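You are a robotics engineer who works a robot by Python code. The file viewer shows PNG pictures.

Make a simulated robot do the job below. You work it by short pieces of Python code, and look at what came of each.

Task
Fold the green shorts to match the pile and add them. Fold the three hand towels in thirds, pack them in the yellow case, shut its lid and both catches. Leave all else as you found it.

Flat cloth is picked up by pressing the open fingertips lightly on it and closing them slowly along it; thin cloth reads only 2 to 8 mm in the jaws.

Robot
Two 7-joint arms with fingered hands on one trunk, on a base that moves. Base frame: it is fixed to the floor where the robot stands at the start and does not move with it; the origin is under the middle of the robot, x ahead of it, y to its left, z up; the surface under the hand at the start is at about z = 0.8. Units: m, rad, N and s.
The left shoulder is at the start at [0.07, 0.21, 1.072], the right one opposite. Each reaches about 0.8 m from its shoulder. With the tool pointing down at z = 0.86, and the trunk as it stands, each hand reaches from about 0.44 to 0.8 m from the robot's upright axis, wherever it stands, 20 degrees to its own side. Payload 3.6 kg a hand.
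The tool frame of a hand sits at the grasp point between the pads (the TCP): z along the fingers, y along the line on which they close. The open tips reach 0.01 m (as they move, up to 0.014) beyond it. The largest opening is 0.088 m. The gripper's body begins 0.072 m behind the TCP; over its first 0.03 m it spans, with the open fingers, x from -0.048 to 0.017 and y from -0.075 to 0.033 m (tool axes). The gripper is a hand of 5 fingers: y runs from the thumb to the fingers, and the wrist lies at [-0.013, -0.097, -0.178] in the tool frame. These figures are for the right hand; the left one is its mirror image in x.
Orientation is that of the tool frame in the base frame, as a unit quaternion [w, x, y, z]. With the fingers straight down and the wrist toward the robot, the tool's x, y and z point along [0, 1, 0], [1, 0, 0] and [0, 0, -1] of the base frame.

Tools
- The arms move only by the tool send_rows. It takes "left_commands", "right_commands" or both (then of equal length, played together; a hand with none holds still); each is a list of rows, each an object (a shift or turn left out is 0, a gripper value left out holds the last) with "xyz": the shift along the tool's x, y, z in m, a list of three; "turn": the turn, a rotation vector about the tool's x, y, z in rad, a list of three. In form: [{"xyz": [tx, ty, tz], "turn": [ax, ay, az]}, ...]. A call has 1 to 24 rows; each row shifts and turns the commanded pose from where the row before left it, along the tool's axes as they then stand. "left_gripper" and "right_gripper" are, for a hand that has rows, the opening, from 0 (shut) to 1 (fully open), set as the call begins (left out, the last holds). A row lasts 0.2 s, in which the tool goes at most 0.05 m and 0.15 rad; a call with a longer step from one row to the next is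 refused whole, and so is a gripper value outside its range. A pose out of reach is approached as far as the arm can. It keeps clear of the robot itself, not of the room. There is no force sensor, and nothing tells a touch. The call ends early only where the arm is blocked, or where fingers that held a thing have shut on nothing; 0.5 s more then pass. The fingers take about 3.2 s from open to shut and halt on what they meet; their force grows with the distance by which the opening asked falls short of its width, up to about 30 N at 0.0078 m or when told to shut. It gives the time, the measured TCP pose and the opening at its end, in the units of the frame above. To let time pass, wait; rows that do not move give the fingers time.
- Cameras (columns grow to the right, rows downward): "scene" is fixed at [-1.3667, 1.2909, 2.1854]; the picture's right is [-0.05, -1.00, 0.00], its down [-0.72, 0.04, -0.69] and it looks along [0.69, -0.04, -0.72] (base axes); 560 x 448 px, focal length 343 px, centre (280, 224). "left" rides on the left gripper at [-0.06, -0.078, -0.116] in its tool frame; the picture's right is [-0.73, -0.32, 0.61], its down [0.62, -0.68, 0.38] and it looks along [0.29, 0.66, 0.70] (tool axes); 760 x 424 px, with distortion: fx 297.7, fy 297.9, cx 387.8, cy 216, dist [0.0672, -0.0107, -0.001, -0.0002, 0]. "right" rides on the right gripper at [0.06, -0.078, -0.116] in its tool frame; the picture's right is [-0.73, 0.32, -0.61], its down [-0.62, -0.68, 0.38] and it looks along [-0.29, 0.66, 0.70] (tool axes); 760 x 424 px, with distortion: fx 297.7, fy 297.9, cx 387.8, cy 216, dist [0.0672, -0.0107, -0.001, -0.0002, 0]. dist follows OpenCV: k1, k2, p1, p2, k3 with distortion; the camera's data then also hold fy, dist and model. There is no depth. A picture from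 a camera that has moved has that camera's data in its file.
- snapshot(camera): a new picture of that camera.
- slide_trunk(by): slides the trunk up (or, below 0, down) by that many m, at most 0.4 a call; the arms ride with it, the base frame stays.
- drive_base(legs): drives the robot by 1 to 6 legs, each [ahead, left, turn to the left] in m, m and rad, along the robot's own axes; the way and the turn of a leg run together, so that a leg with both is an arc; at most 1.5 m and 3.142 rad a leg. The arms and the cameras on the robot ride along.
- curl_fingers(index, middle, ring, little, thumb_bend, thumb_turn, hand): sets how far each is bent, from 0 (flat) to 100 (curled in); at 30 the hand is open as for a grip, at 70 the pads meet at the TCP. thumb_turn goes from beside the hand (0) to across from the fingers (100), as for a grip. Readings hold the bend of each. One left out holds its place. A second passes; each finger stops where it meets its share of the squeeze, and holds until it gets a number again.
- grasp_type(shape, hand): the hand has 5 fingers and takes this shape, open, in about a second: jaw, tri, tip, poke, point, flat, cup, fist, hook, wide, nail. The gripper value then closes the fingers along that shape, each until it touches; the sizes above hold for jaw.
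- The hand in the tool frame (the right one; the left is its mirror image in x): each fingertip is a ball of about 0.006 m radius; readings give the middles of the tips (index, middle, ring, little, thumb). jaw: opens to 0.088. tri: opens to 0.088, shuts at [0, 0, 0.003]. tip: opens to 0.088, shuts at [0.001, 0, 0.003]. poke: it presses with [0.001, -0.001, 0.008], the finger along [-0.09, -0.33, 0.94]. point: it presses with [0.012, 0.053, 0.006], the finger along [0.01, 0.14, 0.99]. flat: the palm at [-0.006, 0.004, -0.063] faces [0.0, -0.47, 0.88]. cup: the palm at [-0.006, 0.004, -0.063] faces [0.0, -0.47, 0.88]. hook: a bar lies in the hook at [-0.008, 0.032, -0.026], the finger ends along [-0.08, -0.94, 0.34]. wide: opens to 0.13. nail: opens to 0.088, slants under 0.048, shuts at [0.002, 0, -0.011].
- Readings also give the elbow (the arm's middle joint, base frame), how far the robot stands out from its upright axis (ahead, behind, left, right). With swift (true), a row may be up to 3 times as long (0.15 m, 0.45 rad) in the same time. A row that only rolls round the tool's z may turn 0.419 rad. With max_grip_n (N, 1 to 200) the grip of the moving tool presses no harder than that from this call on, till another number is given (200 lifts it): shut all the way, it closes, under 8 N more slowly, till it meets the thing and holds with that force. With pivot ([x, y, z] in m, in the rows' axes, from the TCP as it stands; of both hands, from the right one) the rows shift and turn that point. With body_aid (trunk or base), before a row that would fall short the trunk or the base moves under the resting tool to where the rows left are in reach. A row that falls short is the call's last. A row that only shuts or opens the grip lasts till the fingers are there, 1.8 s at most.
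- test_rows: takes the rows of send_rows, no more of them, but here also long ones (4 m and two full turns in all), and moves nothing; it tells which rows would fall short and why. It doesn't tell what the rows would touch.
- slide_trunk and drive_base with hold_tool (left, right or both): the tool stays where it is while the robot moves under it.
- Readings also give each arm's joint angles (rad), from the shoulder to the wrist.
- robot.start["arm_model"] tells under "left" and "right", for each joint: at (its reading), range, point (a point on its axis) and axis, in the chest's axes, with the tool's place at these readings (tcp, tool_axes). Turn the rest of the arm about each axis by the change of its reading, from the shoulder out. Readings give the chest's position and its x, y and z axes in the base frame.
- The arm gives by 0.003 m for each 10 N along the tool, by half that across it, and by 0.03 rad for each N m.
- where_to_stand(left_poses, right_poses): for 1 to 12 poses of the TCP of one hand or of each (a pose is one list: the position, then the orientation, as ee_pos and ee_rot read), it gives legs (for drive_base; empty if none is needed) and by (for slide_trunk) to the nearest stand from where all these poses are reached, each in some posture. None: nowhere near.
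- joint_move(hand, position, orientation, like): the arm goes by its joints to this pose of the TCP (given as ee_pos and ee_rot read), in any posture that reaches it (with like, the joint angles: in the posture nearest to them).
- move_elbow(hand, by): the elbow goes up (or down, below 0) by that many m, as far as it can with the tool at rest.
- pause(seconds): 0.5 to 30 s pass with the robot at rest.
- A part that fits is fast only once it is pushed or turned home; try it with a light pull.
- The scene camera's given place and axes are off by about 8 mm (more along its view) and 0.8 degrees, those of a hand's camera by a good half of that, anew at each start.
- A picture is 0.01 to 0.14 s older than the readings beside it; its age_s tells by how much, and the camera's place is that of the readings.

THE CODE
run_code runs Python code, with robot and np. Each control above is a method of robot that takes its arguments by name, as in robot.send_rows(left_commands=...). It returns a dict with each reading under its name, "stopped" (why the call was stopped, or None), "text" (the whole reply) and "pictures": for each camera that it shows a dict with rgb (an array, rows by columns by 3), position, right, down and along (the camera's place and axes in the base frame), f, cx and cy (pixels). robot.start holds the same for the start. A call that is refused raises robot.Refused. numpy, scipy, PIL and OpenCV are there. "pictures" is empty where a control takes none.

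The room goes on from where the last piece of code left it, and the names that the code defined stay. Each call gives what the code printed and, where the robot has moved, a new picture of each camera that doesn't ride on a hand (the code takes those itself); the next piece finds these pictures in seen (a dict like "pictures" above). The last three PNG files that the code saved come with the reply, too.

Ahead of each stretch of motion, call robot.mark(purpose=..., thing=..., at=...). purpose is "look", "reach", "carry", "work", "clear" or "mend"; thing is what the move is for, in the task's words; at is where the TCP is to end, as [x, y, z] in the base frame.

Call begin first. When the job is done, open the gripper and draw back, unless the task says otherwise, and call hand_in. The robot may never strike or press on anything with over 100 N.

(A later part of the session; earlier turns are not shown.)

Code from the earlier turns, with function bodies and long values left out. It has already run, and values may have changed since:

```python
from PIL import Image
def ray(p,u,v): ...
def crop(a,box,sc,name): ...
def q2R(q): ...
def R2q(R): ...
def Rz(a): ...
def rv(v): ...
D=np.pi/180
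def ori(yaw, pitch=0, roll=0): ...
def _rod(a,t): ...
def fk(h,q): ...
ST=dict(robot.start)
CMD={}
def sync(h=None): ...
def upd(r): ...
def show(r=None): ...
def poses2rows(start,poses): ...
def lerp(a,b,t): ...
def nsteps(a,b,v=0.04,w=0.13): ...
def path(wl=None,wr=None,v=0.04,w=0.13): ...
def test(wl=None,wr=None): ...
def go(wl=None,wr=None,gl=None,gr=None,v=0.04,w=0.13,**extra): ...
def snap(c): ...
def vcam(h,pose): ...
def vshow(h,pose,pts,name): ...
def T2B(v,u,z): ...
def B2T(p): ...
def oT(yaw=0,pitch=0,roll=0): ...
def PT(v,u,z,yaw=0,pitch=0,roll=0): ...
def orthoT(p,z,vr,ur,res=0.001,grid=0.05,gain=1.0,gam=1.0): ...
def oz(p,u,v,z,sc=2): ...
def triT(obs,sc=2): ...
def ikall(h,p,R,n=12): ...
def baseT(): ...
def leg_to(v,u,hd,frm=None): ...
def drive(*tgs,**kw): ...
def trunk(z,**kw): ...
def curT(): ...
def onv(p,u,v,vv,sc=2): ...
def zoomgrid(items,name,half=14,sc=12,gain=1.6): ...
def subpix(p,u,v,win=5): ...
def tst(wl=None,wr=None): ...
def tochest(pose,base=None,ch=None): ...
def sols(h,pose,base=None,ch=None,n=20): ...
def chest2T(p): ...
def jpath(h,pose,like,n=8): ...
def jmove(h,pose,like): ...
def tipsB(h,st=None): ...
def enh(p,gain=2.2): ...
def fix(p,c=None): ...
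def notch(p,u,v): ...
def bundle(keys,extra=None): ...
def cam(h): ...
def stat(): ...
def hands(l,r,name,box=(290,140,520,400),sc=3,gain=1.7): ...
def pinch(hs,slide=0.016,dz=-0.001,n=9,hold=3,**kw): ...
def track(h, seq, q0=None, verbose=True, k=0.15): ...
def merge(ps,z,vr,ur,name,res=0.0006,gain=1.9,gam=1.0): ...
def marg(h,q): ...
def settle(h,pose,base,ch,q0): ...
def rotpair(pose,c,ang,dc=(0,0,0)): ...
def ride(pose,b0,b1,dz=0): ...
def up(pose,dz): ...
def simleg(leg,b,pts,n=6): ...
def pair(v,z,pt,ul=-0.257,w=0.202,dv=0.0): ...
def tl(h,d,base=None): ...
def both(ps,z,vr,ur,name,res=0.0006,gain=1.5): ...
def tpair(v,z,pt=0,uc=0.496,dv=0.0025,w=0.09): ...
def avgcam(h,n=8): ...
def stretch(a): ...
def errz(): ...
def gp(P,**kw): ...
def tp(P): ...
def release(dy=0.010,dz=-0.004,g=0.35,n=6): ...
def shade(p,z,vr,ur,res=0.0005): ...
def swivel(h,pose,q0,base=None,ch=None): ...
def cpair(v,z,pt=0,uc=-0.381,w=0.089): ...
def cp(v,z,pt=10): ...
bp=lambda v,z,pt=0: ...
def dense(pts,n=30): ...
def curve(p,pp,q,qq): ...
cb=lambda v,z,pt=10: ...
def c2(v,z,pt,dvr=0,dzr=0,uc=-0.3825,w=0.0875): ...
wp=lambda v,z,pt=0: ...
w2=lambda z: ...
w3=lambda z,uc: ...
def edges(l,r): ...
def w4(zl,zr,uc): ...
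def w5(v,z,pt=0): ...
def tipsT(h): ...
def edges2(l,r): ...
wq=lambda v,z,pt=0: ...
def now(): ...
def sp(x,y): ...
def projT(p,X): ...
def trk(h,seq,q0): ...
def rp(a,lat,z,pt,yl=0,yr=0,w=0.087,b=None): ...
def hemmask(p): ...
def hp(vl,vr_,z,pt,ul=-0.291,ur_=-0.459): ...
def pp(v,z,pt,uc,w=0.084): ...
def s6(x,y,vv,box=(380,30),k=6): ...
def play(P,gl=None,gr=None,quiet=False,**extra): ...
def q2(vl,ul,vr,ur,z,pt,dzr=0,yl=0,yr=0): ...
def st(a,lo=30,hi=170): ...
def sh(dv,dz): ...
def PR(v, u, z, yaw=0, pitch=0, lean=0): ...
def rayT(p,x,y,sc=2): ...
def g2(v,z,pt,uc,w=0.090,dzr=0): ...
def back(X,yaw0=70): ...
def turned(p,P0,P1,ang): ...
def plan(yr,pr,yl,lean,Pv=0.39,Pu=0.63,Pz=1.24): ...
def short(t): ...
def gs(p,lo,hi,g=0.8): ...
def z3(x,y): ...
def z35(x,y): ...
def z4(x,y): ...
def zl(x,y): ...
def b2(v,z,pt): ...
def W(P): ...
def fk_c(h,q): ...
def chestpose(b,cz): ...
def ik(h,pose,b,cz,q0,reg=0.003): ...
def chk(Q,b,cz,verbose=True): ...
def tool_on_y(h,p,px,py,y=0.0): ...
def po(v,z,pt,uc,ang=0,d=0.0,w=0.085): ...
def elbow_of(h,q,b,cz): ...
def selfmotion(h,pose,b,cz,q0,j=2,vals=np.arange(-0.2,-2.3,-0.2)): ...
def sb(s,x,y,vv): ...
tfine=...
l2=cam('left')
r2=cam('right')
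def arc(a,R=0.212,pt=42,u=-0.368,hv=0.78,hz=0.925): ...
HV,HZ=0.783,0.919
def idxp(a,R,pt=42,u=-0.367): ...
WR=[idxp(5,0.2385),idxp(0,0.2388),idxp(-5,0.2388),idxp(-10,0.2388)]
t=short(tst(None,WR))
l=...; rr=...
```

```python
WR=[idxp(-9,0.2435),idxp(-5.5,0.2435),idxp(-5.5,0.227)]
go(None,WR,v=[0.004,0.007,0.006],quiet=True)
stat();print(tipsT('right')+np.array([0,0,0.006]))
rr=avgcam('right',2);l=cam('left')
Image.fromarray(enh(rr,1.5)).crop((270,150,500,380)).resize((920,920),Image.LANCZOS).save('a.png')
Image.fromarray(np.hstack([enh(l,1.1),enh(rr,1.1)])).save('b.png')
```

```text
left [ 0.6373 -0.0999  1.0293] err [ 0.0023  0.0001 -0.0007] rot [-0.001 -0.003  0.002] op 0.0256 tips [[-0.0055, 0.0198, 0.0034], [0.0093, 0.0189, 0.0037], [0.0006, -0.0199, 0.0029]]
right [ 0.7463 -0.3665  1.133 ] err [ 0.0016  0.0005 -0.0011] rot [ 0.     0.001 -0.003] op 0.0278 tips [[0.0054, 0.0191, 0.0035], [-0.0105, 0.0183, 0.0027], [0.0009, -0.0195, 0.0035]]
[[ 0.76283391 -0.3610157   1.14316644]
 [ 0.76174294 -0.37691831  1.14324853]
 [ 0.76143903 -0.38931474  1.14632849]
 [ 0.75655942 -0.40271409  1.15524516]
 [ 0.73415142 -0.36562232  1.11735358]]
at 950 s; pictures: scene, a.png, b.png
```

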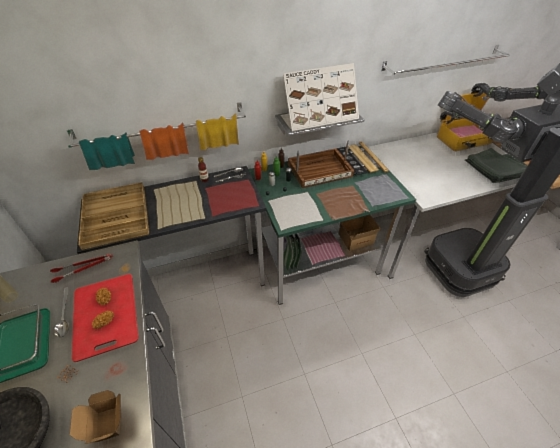

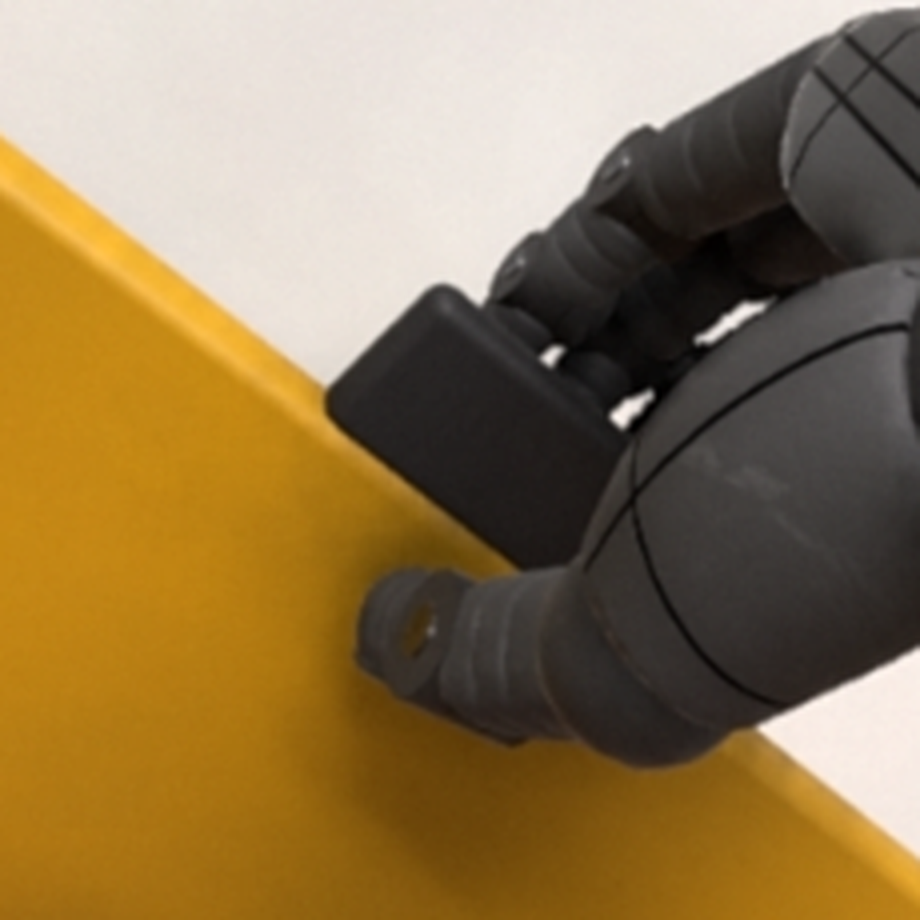

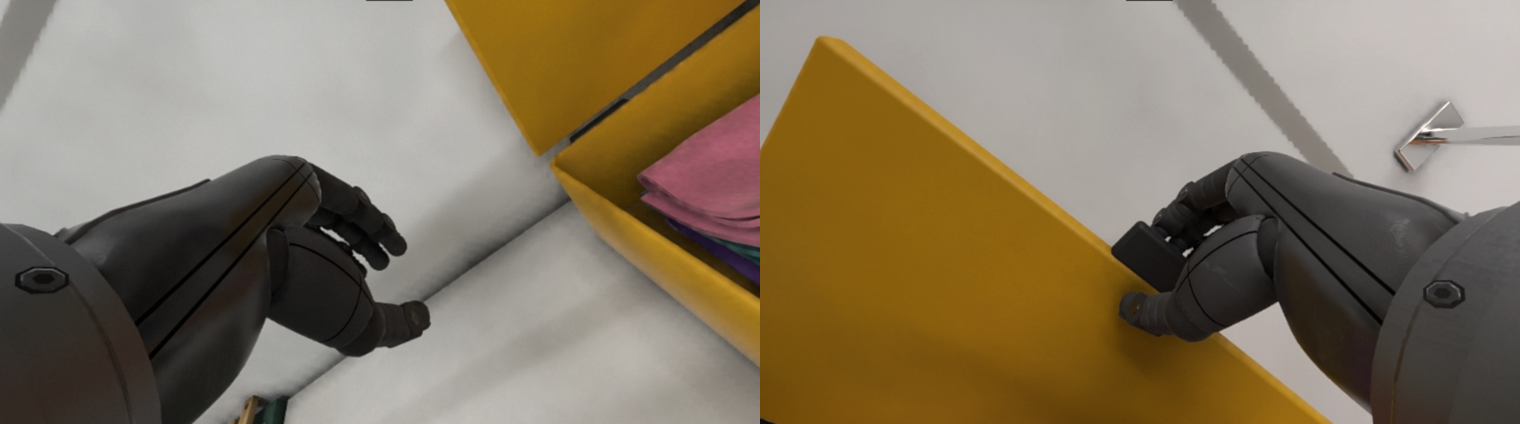

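```python
def tarc(a,R=0.216,pt=42,u=-0.367): return PT(HV+R*np.sin(a*D),u,HZ+R*np.cos(a*D),0,pt)
WR=[tarc(a) for a in np.arange(-15,-81,-5)]
t=short(tst(None,WR));print(t)
if t.startswith('every row'):
    play({'right':WR},quiet=True)
    stat();print(tipsT('right')+np.array([0,0,0.006]))
    rr=avgcam('right',3);l=avgcam('left',3)
    Image.fromarray(enh(rr,1.3)).resize((1520,848),Image.BICUBIC).save('a.png')
    Image.fromarray(enh(l,1.2)).resize((1520,848),Image.BICUBIC).save('b.png')
```

```text
every row is in reach
left [ 0.6372 -0.1     1.0291] err [ 0.0022 -0.     -0.0009] rot [-0.001 -0.003  0.002] op 0.0256 tips [[-0.0055, 0.0198, 0.0034], [0.0093, 0.0189, 0.0037], [0.0006, -0.0199, 0.0029]]
right [ 0.5713 -0.3668  0.9554] err [ 0.0011  0.0002 -0.0011] rot [-0.     0.003 -0.002] op 0.0275 tips [[0.0054, 0.0191, 0.0035], [-0.0101, 0.0202, 0.0028], [0.0009, -0.0195, 0.0035]]
[[ 0.5878662  -0.36138307  0.96558652]
 [ 0.58826863 -0.37688328  0.96682418]
 [ 0.58649863 -0.38969168  0.96867401]
 [ 0.58026852 -0.40292355  0.97727129]
 [ 0.55919741 -0.3659509   0.93975155]]
at 953 s; pictures: scene, a.png, b.png
```

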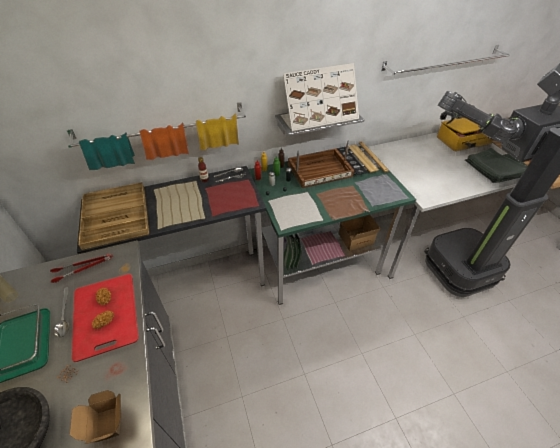

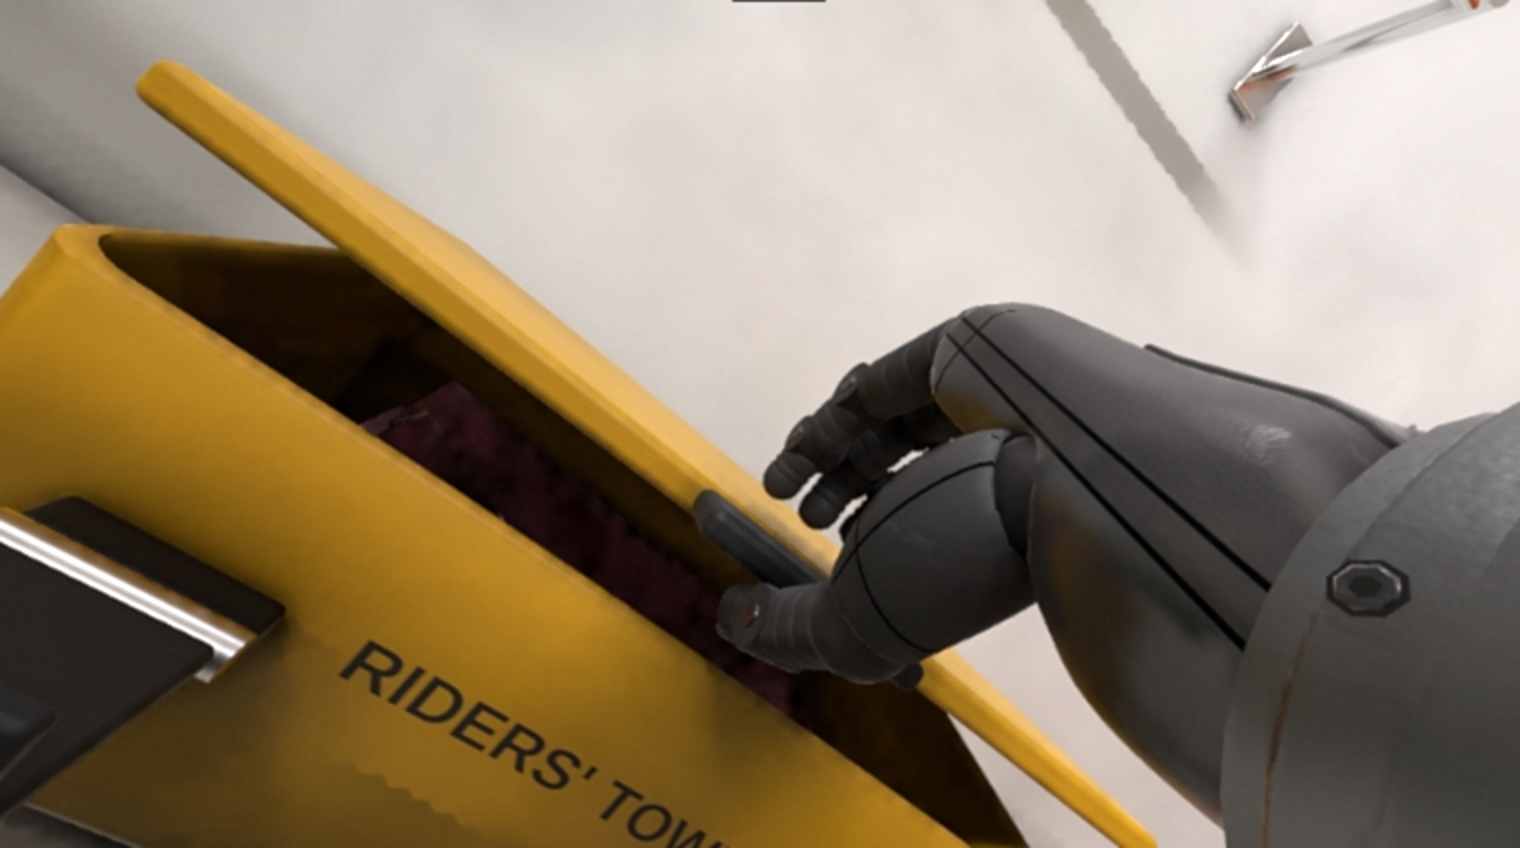

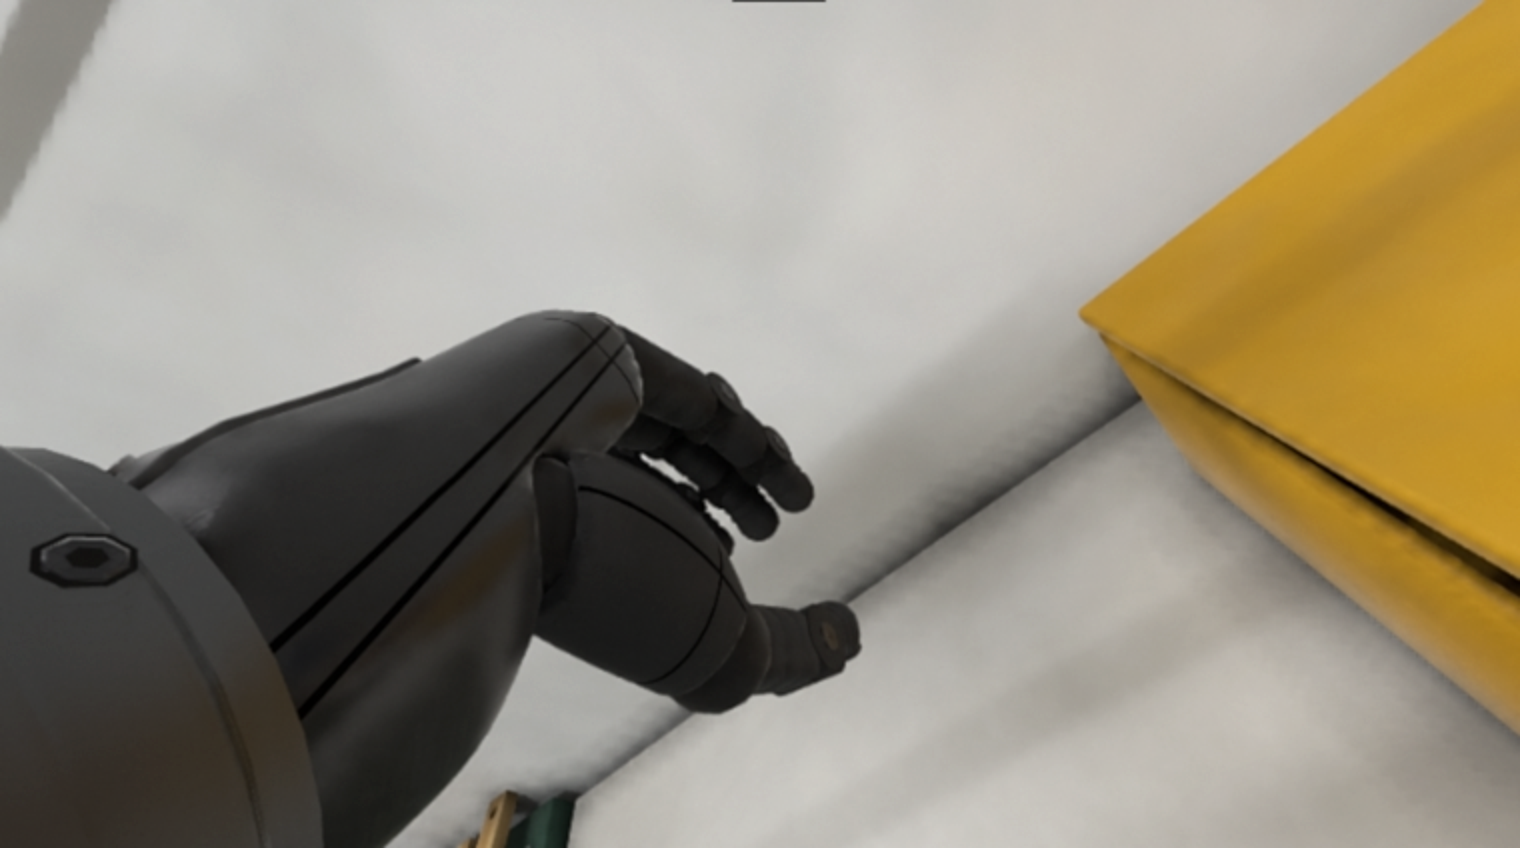

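```python
WR=[PT(0.566,-0.367,0.935,0,42),PT(0.565,-0.367,0.9185,0,42)]
go(None,WR,v=[0.008,0.004],quiet=True)
stat();print(tipsT('right')+np.array([0,0,0.006]))
rr=avgcam('right',3);l=avgcam('left',2);rlid=rr
Image.fromarray(enh(rr,1.4)).resize((1520,848),Image.BICUBIC).save('a.png')
Image.fromarray(enh(l,1.2)).crop((500,100,760,400)).resize((780,900),Image.BICUBIC).save('b.png')
```

```text
left [ 0.6365 -0.0999  1.0296] err [ 0.0015  0.0001 -0.0004] rot [-0.002 -0.002  0.003] op 0.0256 tips [[-0.0055, 0.0198, 0.0034], [0.0093, 0.0189, 0.0037], [0.0006, -0.0199, 0.0029]]
right [ 0.5652 -0.3671  0.921 ] err [ 0.0002 -0.0001  0.0025] rot [-0.009 -0.001 -0.002] op 0.0282 tips [[0.0051, 0.0199, 0.0033], [-0.0095, 0.0219, 0.0034], [0.0009, -0.0195, 0.0035]]
[[ 0.58204671 -0.36193674  0.93200649]
 [ 0.58360656 -0.37653197  0.93331657]
 [ 0.58013386 -0.38993377  0.93448786]
 [ 0.57379679 -0.40312289  0.94307266]
 [ 0.5531487  -0.36623157  0.90523898]]
at 956 s; pictures: scene, a.png, b.png
```

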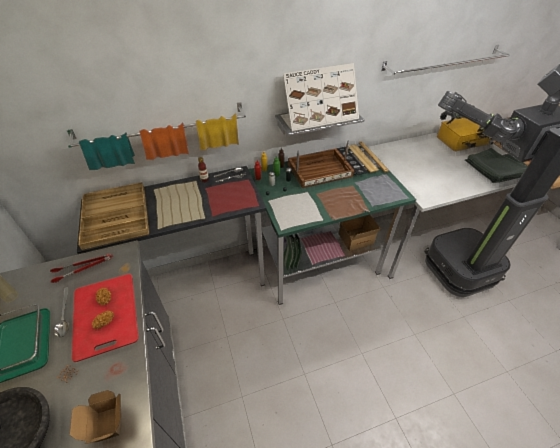

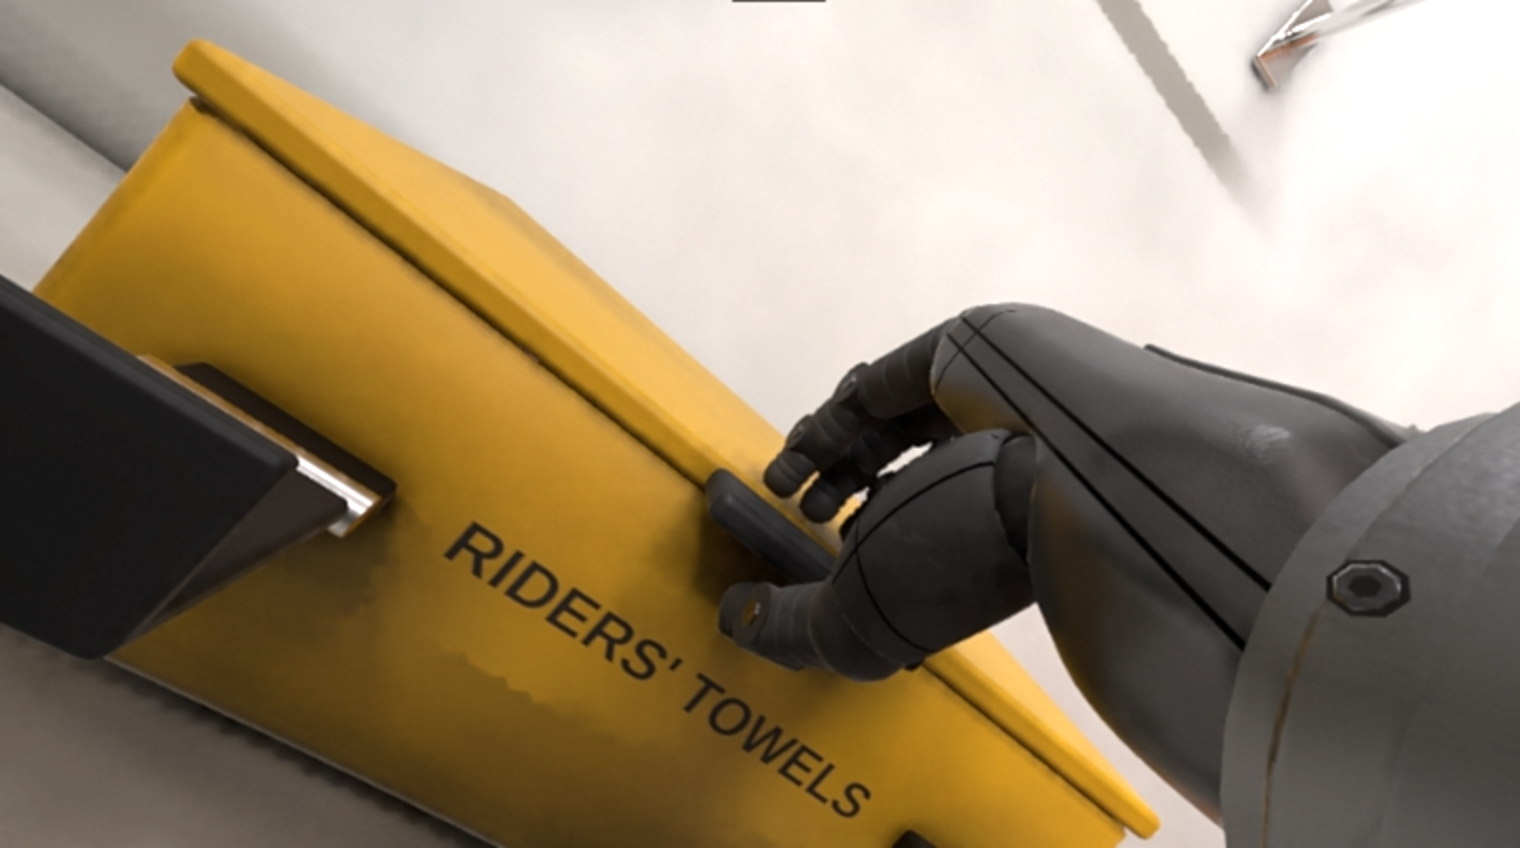

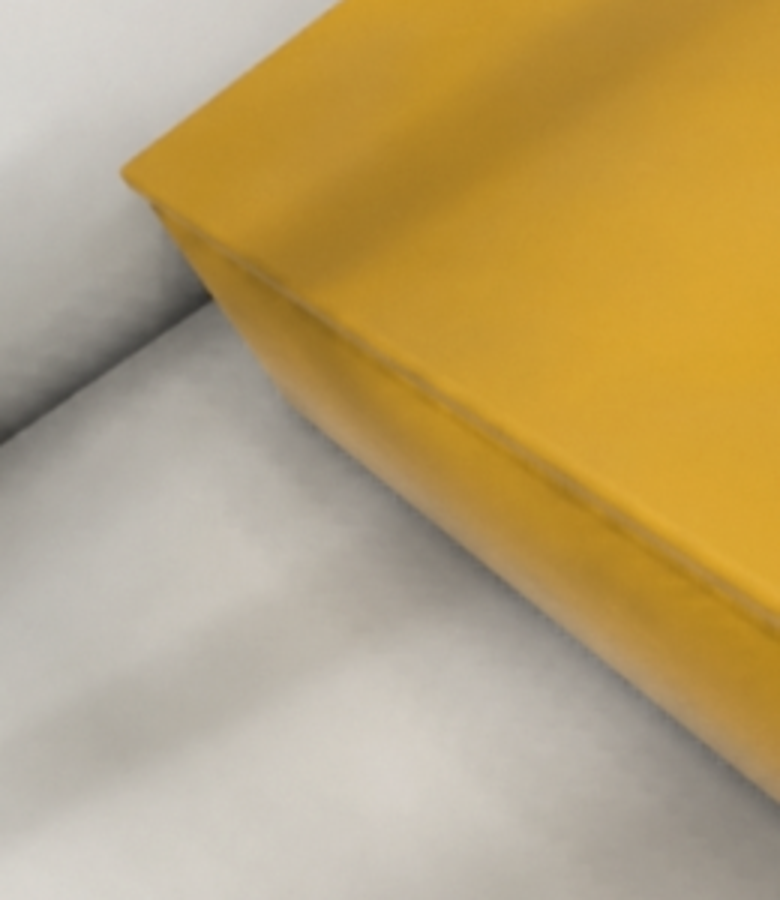

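```python
robot.mark(purpose='clear',thing="yellow case's lid",at=[float(x) for x in T2B(0.445,-0.367,0.925)])
go(None,[PT(0.563,-0.367,0.926,0,42)],v=0.004,quiet=True)
drive((-0.03,-0.213,0))
stat()
rr=avgcam('right',3);l=avgcam('left',3);r_b=rr;l_b=l
Image.fromarray(enh(rr,1.5)).resize((1520,848),Image.BICUBIC).save('a.png')
Image.fromarray(enh(l,1.2)).resize((1520,848),Image.BICUBIC).save('b.png')
```

```text
legs [[-0.122  0.003  0.003]] now [-0.0303 -0.2155  0.199 ] None
left [ 0.516  -0.0957  1.0287] err [0. 0. 0.] rot [0. 0. 0.] op 0.0256 tips [[-0.0055, 0.0198, 0.0034], [0.0093, 0.0189, 0.0037], [0.0006, -0.0199, 0.0029]]
right [ 0.4432 -0.3628  0.9245] err [0. 0. 0.] rot [0. 0. 0.] op 0.0253 tips [[0.0047, 0.0187, 0.0039], [-0.0088, 0.0189, 0.0037], [0.0009, -0.0195, 0.0035]]
at 959 s; pictures: scene, a.png, b.png
```

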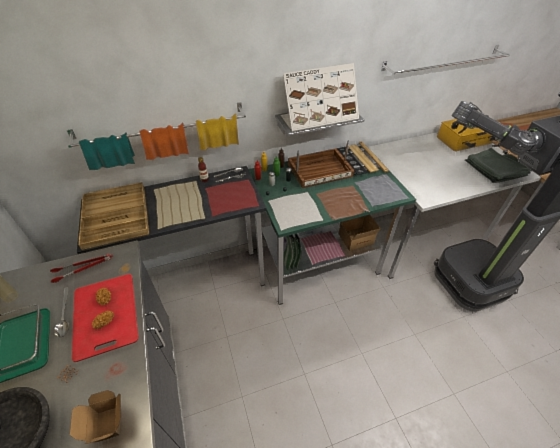

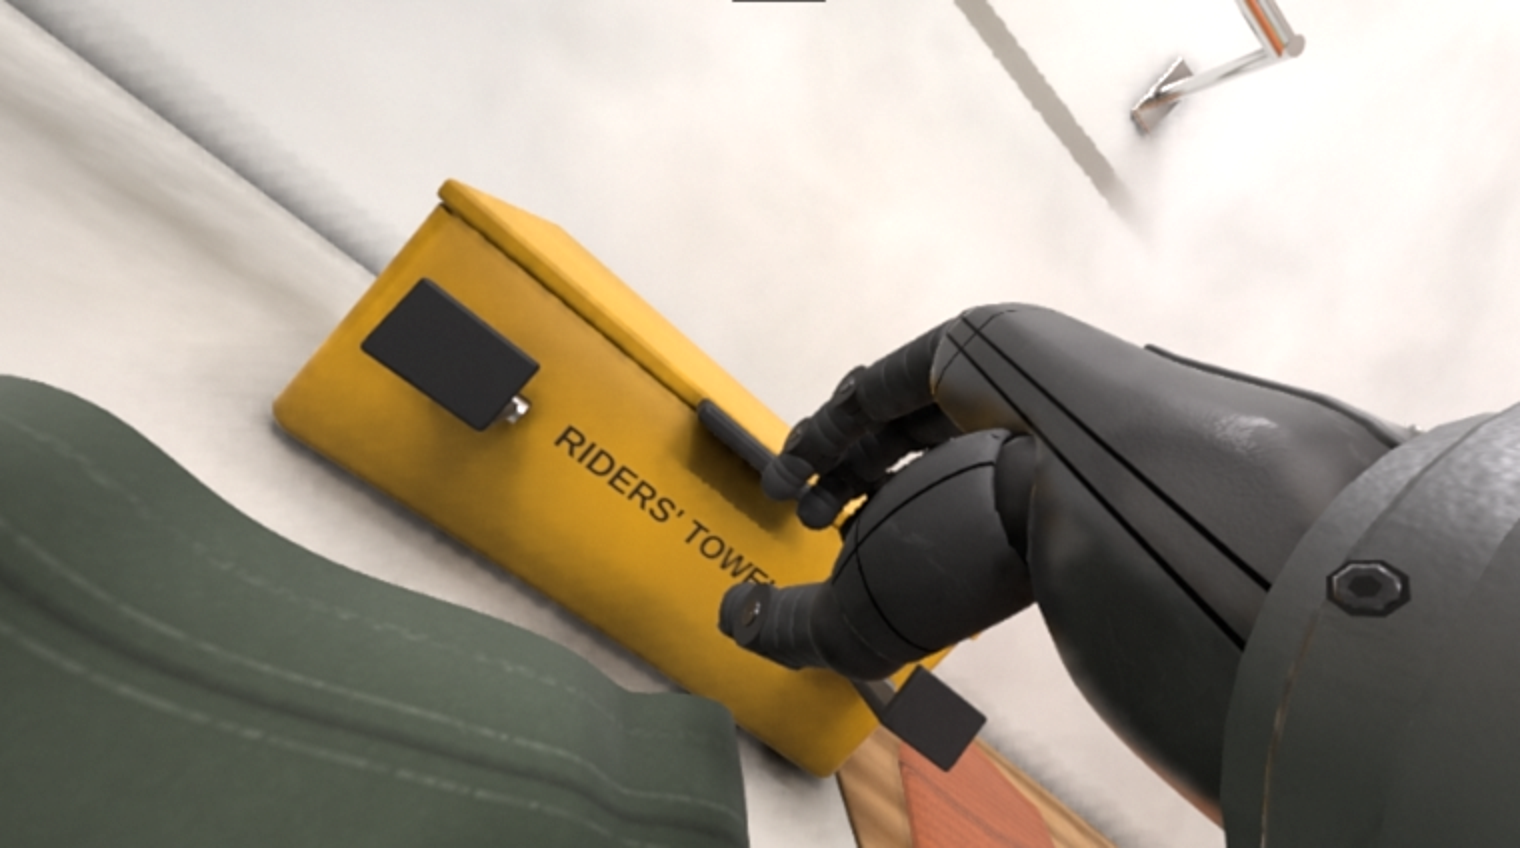

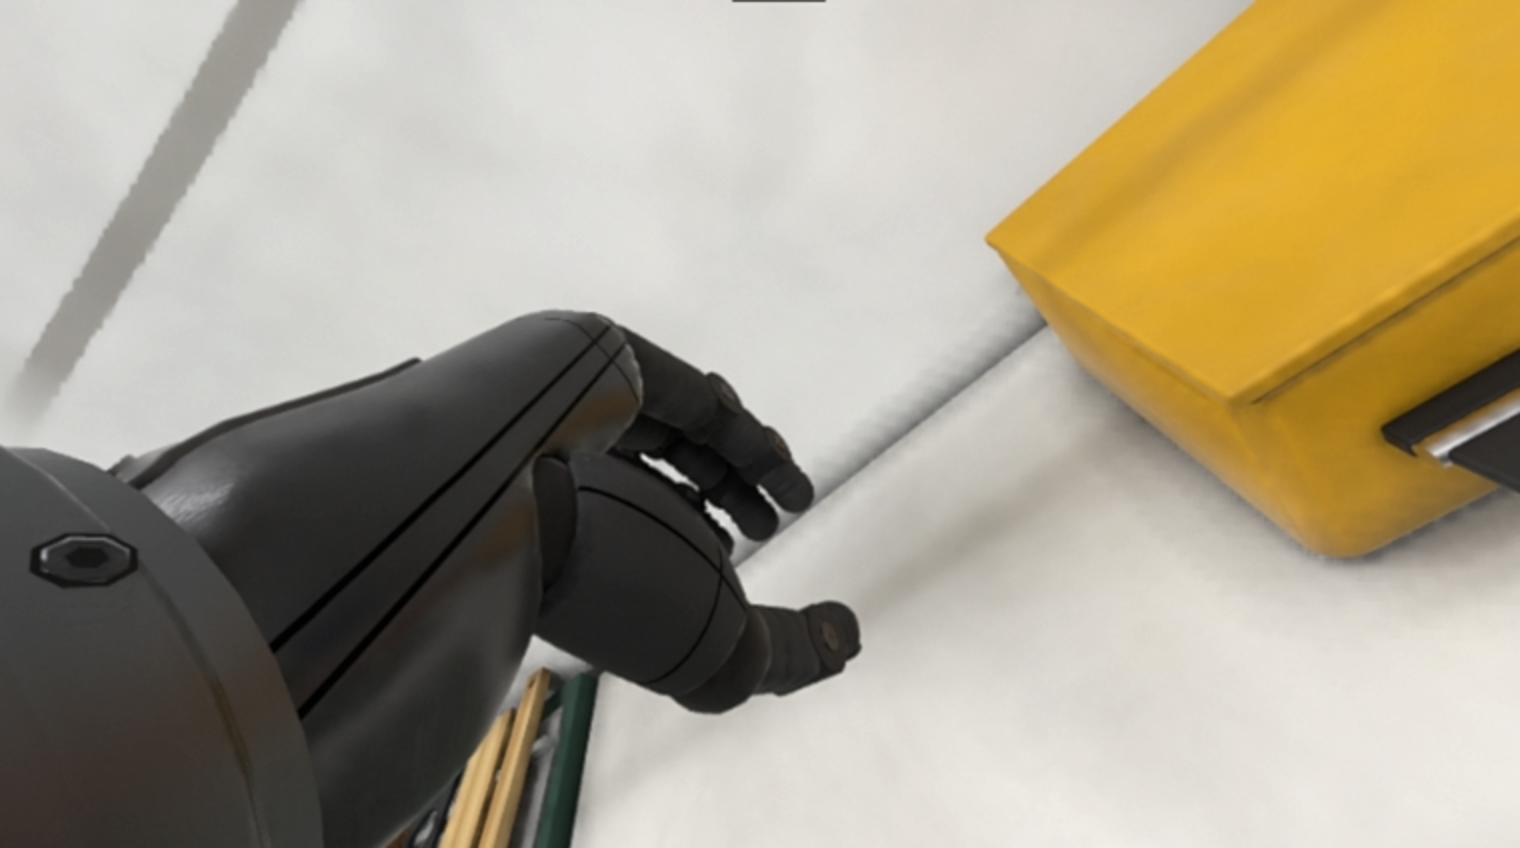

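```python
print('hook top R',triT([(rlid,297,462),(r_b,539,367)]))
print('hook bot R',triT([(rlid,100,658),(r_b,483,431)]))
print('pin R end',triT([(rlid,340,533),(r_b,514,422)]))
print('lid FL top',triT([(rlid,195,40),(r_b,449,179),(l_b,1232,392)]))
print('pin L end',oz(l_b,1445,462,0.868),oz(l_b,1445,462,0.86))
print('tab L',triT([(rlid,708,488),(r_b,697,407)]))
for vv in(0.485,0.49,0.495):
    print(vv,'Lcatch',[tuple(map(float,onv(r_b,*p,vv))) for p in((424,280),(537,368),(483,431),(361,348))])
    print(vv,'Rcatch',[tuple(map(float,onv(r_b,*p,vv-0.002))) for p in((919,665),(986,718),(947,771),(880,720))])
print('case bottom',oz(r_b,277,422,0.80),oz(r_b,825,778,0.80),oz(l_b,1340,560,0.80))
print(robot.start.keys())
```

```text
hook top R (array([ 0.5028, -0.2871,  0.9078]), [0.0, 0.0])
hook bot R (array([ 0.4951, -0.2874,  0.8834]), [0.0001, 0.0001])
pin R end (array([ 0.5514, -0.2896,  0.8718]), [0.0003, 0.0003])
lid FL top (array([ 0.5718, -0.2153,  0.927 ]), [0.0004, 0.0003, 0.0004])
pin L end [ 0.5519 -0.2487  0.868 ] [ 0.5565 -0.2516  0.86  ]
tab L (array([ 0.563 , -0.3426,  0.9216]), [0.0001, 0.0001])
0.485 Lcatch [(0.485, -0.253, 0.912), (0.485, -0.288, 0.912), (0.485, -0.288, 0.887), (0.485, -0.252, 0.887)]
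0.485 Rcatch [(0.483, -0.452, 0.912), (0.483, -0.49, 0.912), (0.483, -0.494, 0.887), (0.483, -0.456, 0.887)]
0.49 Lcatch [(0.49, -0.252, 0.911), (0.49, -0.288, 0.91), (0.49, -0.288, 0.885), (0.49, -0.25, 0.885)]
0.49 Rcatch [(0.488, -0.457, 0.911), (0.488, -0.495, 0.911), (0.488, -0.499, 0.885), (0.488, -0.461, 0.885)]
0.495 Lcatch [(0.495, -0.25, 0.91), (0.495, -0.287, 0.909), (0.495, -0.288, 0.883), (0.495, -0.249, 0.883)]
0.495 Rcatch [(0.493, -0.461, 0.91), (0.493, -0.5, 0.91), (0.493, -0.504, 0.883), (0.493, -0.465, 0.883)]
case bottom [ 0.5868 -0.2184  0.8   ] [ 0.5858 -0.545   0.8   ] [ 0.5759 -0.2187  0.8   ]
dict_keys(['stopped', 'text', 'time', 'left_ee_pos', 'left_ee_rot', 'left_opening', 'left_shape', 'left_bend', 'left_fingertips', 'left_joint angles', 'left_elbow', 'right_ee_pos', 'right_ee_rot', 'right_opening', 'right_shape', 'right_bend', 'right_fingertips', 'right_joint angles', 'right_elbow', 'trunk travel left (down, up)', 'robot x, y, heading', 'stands out', 'chest position', 'chest axes', 'pictures', 'arm_model'])
at 959 s; pictures: none, as the robot has not moved
```

```python
UL,UR=-0.269,-0.485
P=[(PT(0.52,-0.19,1.02,0,30),PT(0.47,-0.41,0.975,0,41)),(PT(0.515,UL,0.99,0,40),PT(0.513,UR,0.99,0,40))]
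ARCt=[(PT(v_,UL,z_,0,40),PT(v_,UR,z_,0,40)) for v_,z_ in((0.558,0.905),(0.565,0.94),(0.605,0.962))]
t=tfine(P+ARCt);print(t)
robot.mark(purpose='reach',thing="yellow case's two catches",at=[float(x) for x in T2B(0.558,UL,0.905)])
if t.startswith('every row'):
    gp(P,v=0.03)
    upd(robot.grasp_type(shape='wide',hand='left'));upd(robot.grasp_type(shape='wide',hand='right'))
    stat();print(ST['left_fingertips'],ST['right_fingertips'])
    print(tipsT('left')+np.array([0,0,0.006]),tipsT('right')+np.array([0,0,0.006]))
    l=avgcam('left',2);rr=avgcam('right',2);l_c,r_c=l,rr
    Image.fromarray(enh(rr,1.4)).resize((1520,848),Image.BICUBIC).save('b.png')
    Image.fromarray(enh(l,1.4)).resize((1520,848),Image.BICUBIC).save('a.png')
```

```text
every row is in reach
left [ 0.5144 -0.2696  0.9903] err [-0.0006 -0.0006  0.0003] rot [0.007 0.001 0.003] op 0.1296 tips [[-0.0046, 0.0695, -0.0122], [0.0086, 0.0706, -0.0109], [-0.0005, -0.0705, -0.0124]]
right [ 0.5124 -0.4859  0.9905] err [-0.0006 -0.0009  0.0005] rot [-0.001 -0.     0.003] op 0.1283 tips [[0.0056, 0.0694, -0.0113], [-0.0094, 0.0704, -0.0101], [0.0001, -0.0696, -0.0124]]
[[-0.0046, 0.0695, -0.0122], [0.0086, 0.0706, -0.0109], [0.0229, 0.0717, -0.014], [0.0372, 0.066, -0.0315], [-0.0005, -0.0705, -0.0124]] [[0.0056, 0.0694, -0.0113], [-0.0094, 0.0704, -0.0101], [-0.0233, 0.0684, -0.0131], [-0.0398, 0.0598, -0.0261], [0.0001, -0.0696, -0.0124]]
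[[ 0.56015628 -0.27435427  1.04397393]
 [ 0.56184694 -0.26115538  1.04370744]
 [ 0.56073525 -0.24686228  1.04683501]
 [ 0.54520739 -0.23257103  1.05672821]
 [ 0.45213246 -0.26990204  0.95493527]] [[ 0.55823748 -0.48052529  1.04382882]
 [ 0.55973589 -0.4955287   1.04352468]
 [ 0.55623789 -0.50942154  1.04450603]
 [ 0.54124545 -0.52589095  1.04888727]
 [ 0.45113739 -0.48557095  0.95519151]]
at 963 s; pictures: scene, b.png, a.png
```

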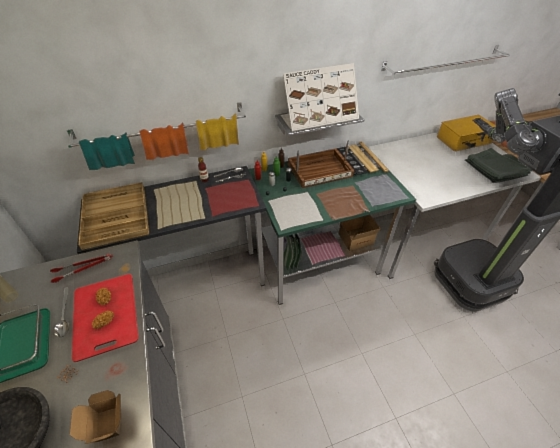

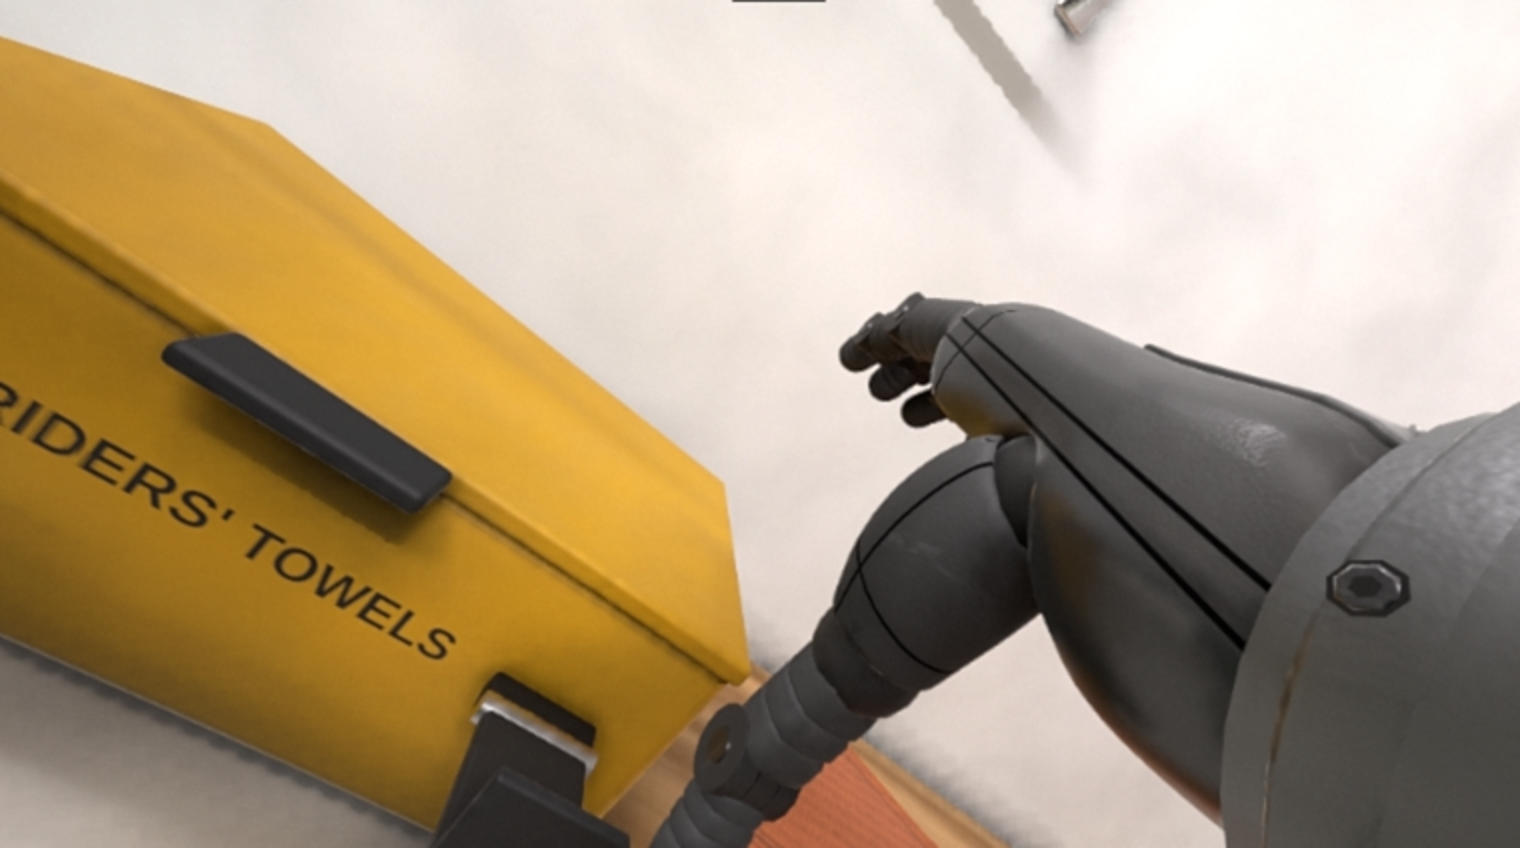

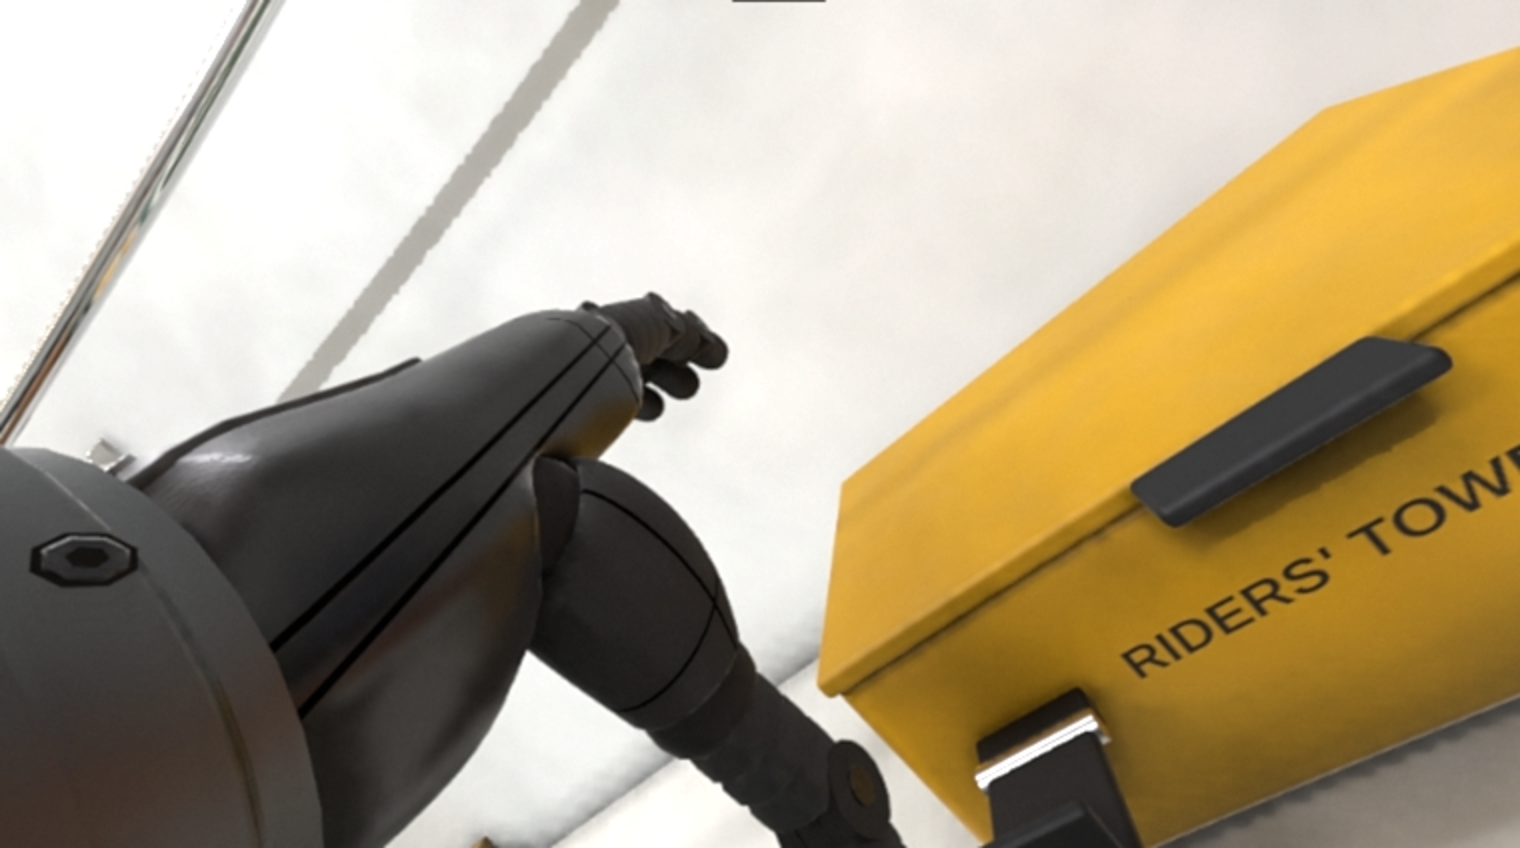

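```python
def tool_on_x(h,p,px,py,x=0.0):
    c,d=ray(p,px/2,py/2);P0,R=np.array(ST[h+'_ee_pos']),CMD[h][1]
    c=R.T@(c-P0);d=R.T@d;return np.round(c+d*(x-c[0])/d[0],4)
for nm,px in(('IP disc',(722,745)),):print(nm,tool_on_x('right',r_c,*px,x=0.008))
for nm,px in(('MCP mid',(865,660)),('prox mid',(795,720)),('IP mid',(745,770)),('distal',(705,835)),('inner MCP',(815,640)),('outer MCP',(915,692)),('inner IP',(697,752)),('outer IP',(795,800)),('inner thenar',(860,540)),('outer thenar',(1000,630))):print(nm,tool_on_x('right',r_c,*px))
print('R hook topL',triT([(r_c,502,768),(r_b,919,665)]))
print('R hook botL',triT([(r_c,432,846),(r_b,880,720)]))
print('L hook topR',triT([(l_c,1082,801),(r_b,539,367)]))
print('R pin',oz(r_c,476,720,0.872),oz(r_c,592,768,0.872),'L pin',oz(l_c,980,783,0.872),oz(l_c,1106,738,0.872))
print('lid FR top',oz(r_c,749,664,0.927),'FL',oz(l_c,820,678,0.927))
```

```text
IP disc [ 0.008  -0.0536 -0.0224]
MCP mid [ 0.    -0.037 -0.043]
prox mid [ 0.     -0.046  -0.0289]
IP mid [ 0.     -0.0539 -0.0188]
distal [ 0.     -0.0639 -0.0133]
inner MCP [ 0.     -0.0311 -0.0277]
outer MCP [ 0.     -0.0434 -0.0551]
inner IP [ 0.     -0.0506  0.0001]
outer IP [-0.     -0.0581 -0.0346]
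inner thenar [ 0.     -0.0091 -0.0328]
outer thenar [ 0.     -0.0359 -0.0686]
R hook topL (array([ 0.5025, -0.4683,  0.9076]), [0.0004, 0.0004])
R hook botL (array([ 0.5001, -0.469 ,  0.8819]), [0.0019, 0.0019])
L hook topR (array([ 0.4996, -0.2869,  0.9088]), [0.0005, 0.0005])
R pin [ 0.5521 -0.4673  0.872 ] [ 0.5581 -0.5122  0.872 ] L pin [ 0.5579 -0.2422  0.872 ] [ 0.5504 -0.2882  0.872 ]
lid FR top [ 0.5778 -0.541   0.927 ] FL [ 0.575  -0.2149  0.927 ]
at 963 s; pictures: none, as the robot has not moved
```

```python
print(ST['left_bend'],ST['right_bend'])
for h in('left','right'):
    r=upd(robot.curl_fingers(index=8,middle=8,ring=8,little=8,thumb_bend=52,thumb_turn=100,hand=h))
    print(h,ST[h+'_bend'],ST[h+'_fingertips'])
l=avgcam('left',2);rr=avgcam('right',2)
Image.fromarray(np.hstack([enh(l,1.4),enh(rr,1.4)])).save('a.png')
```

```text
[13.0, 15.0, 12.0, 0.0, 0.0, 100.0] [15.0, 16.0, 15.0, 8.0, 0.0, 100.0]
left [7.0, 16.0, 12.0, 7.0, 33.0, 100.0] [[-0.0082, 0.0737, -0.0132], [0.0089, 0.0698, -0.0044], [0.0252, 0.0706, -0.0113], [0.0416, 0.0611, -0.0255], [0.0025, -0.0414, 0.003]]
right [6.0, 8.0, 8.0, 8.0, 32.0, 100.0] [[0.0089, 0.0738, -0.0122], [-0.0094, 0.0799, -0.008], [-0.0262, 0.0744, -0.0127], [-0.0419, 0.0601, -0.0258], [0.0004, -0.0432, 0.0033]]
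at 967 s; pictures: scene, a.png
```

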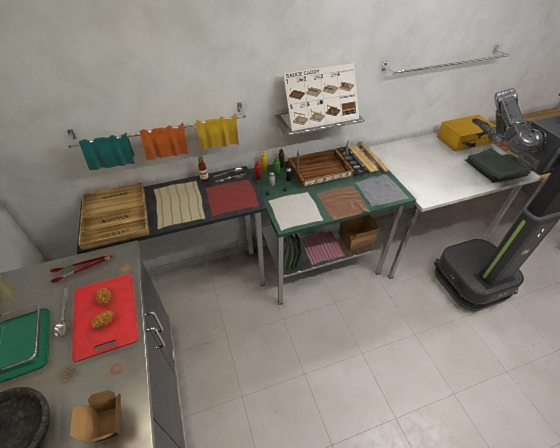

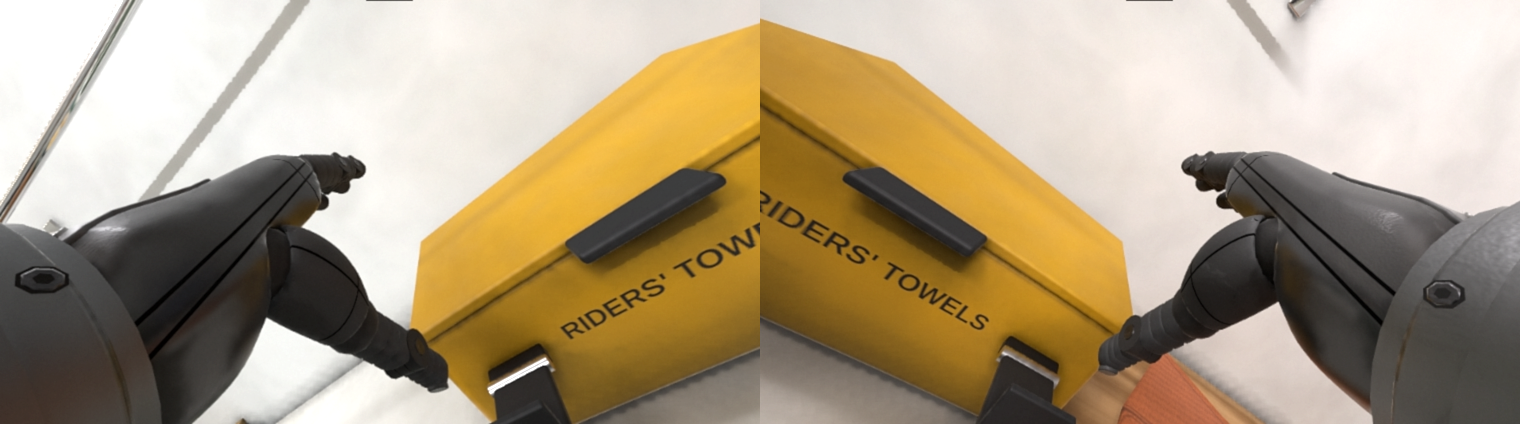

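```python
r=upd(robot.snapshot(camera='right'))
print({k:v for k,v in r.items() if 'bend' in k or 'fingertips' in k or 'shape' in k or 'opening' in k})
l=avgcam('left',2);rr=avgcam('right',2)
Image.fromarray(enh(rr,1.5)).resize((1520,848),Image.BICUBIC).save('a.png')
```

```text
{}
at 967 s; pictures: a.png
```

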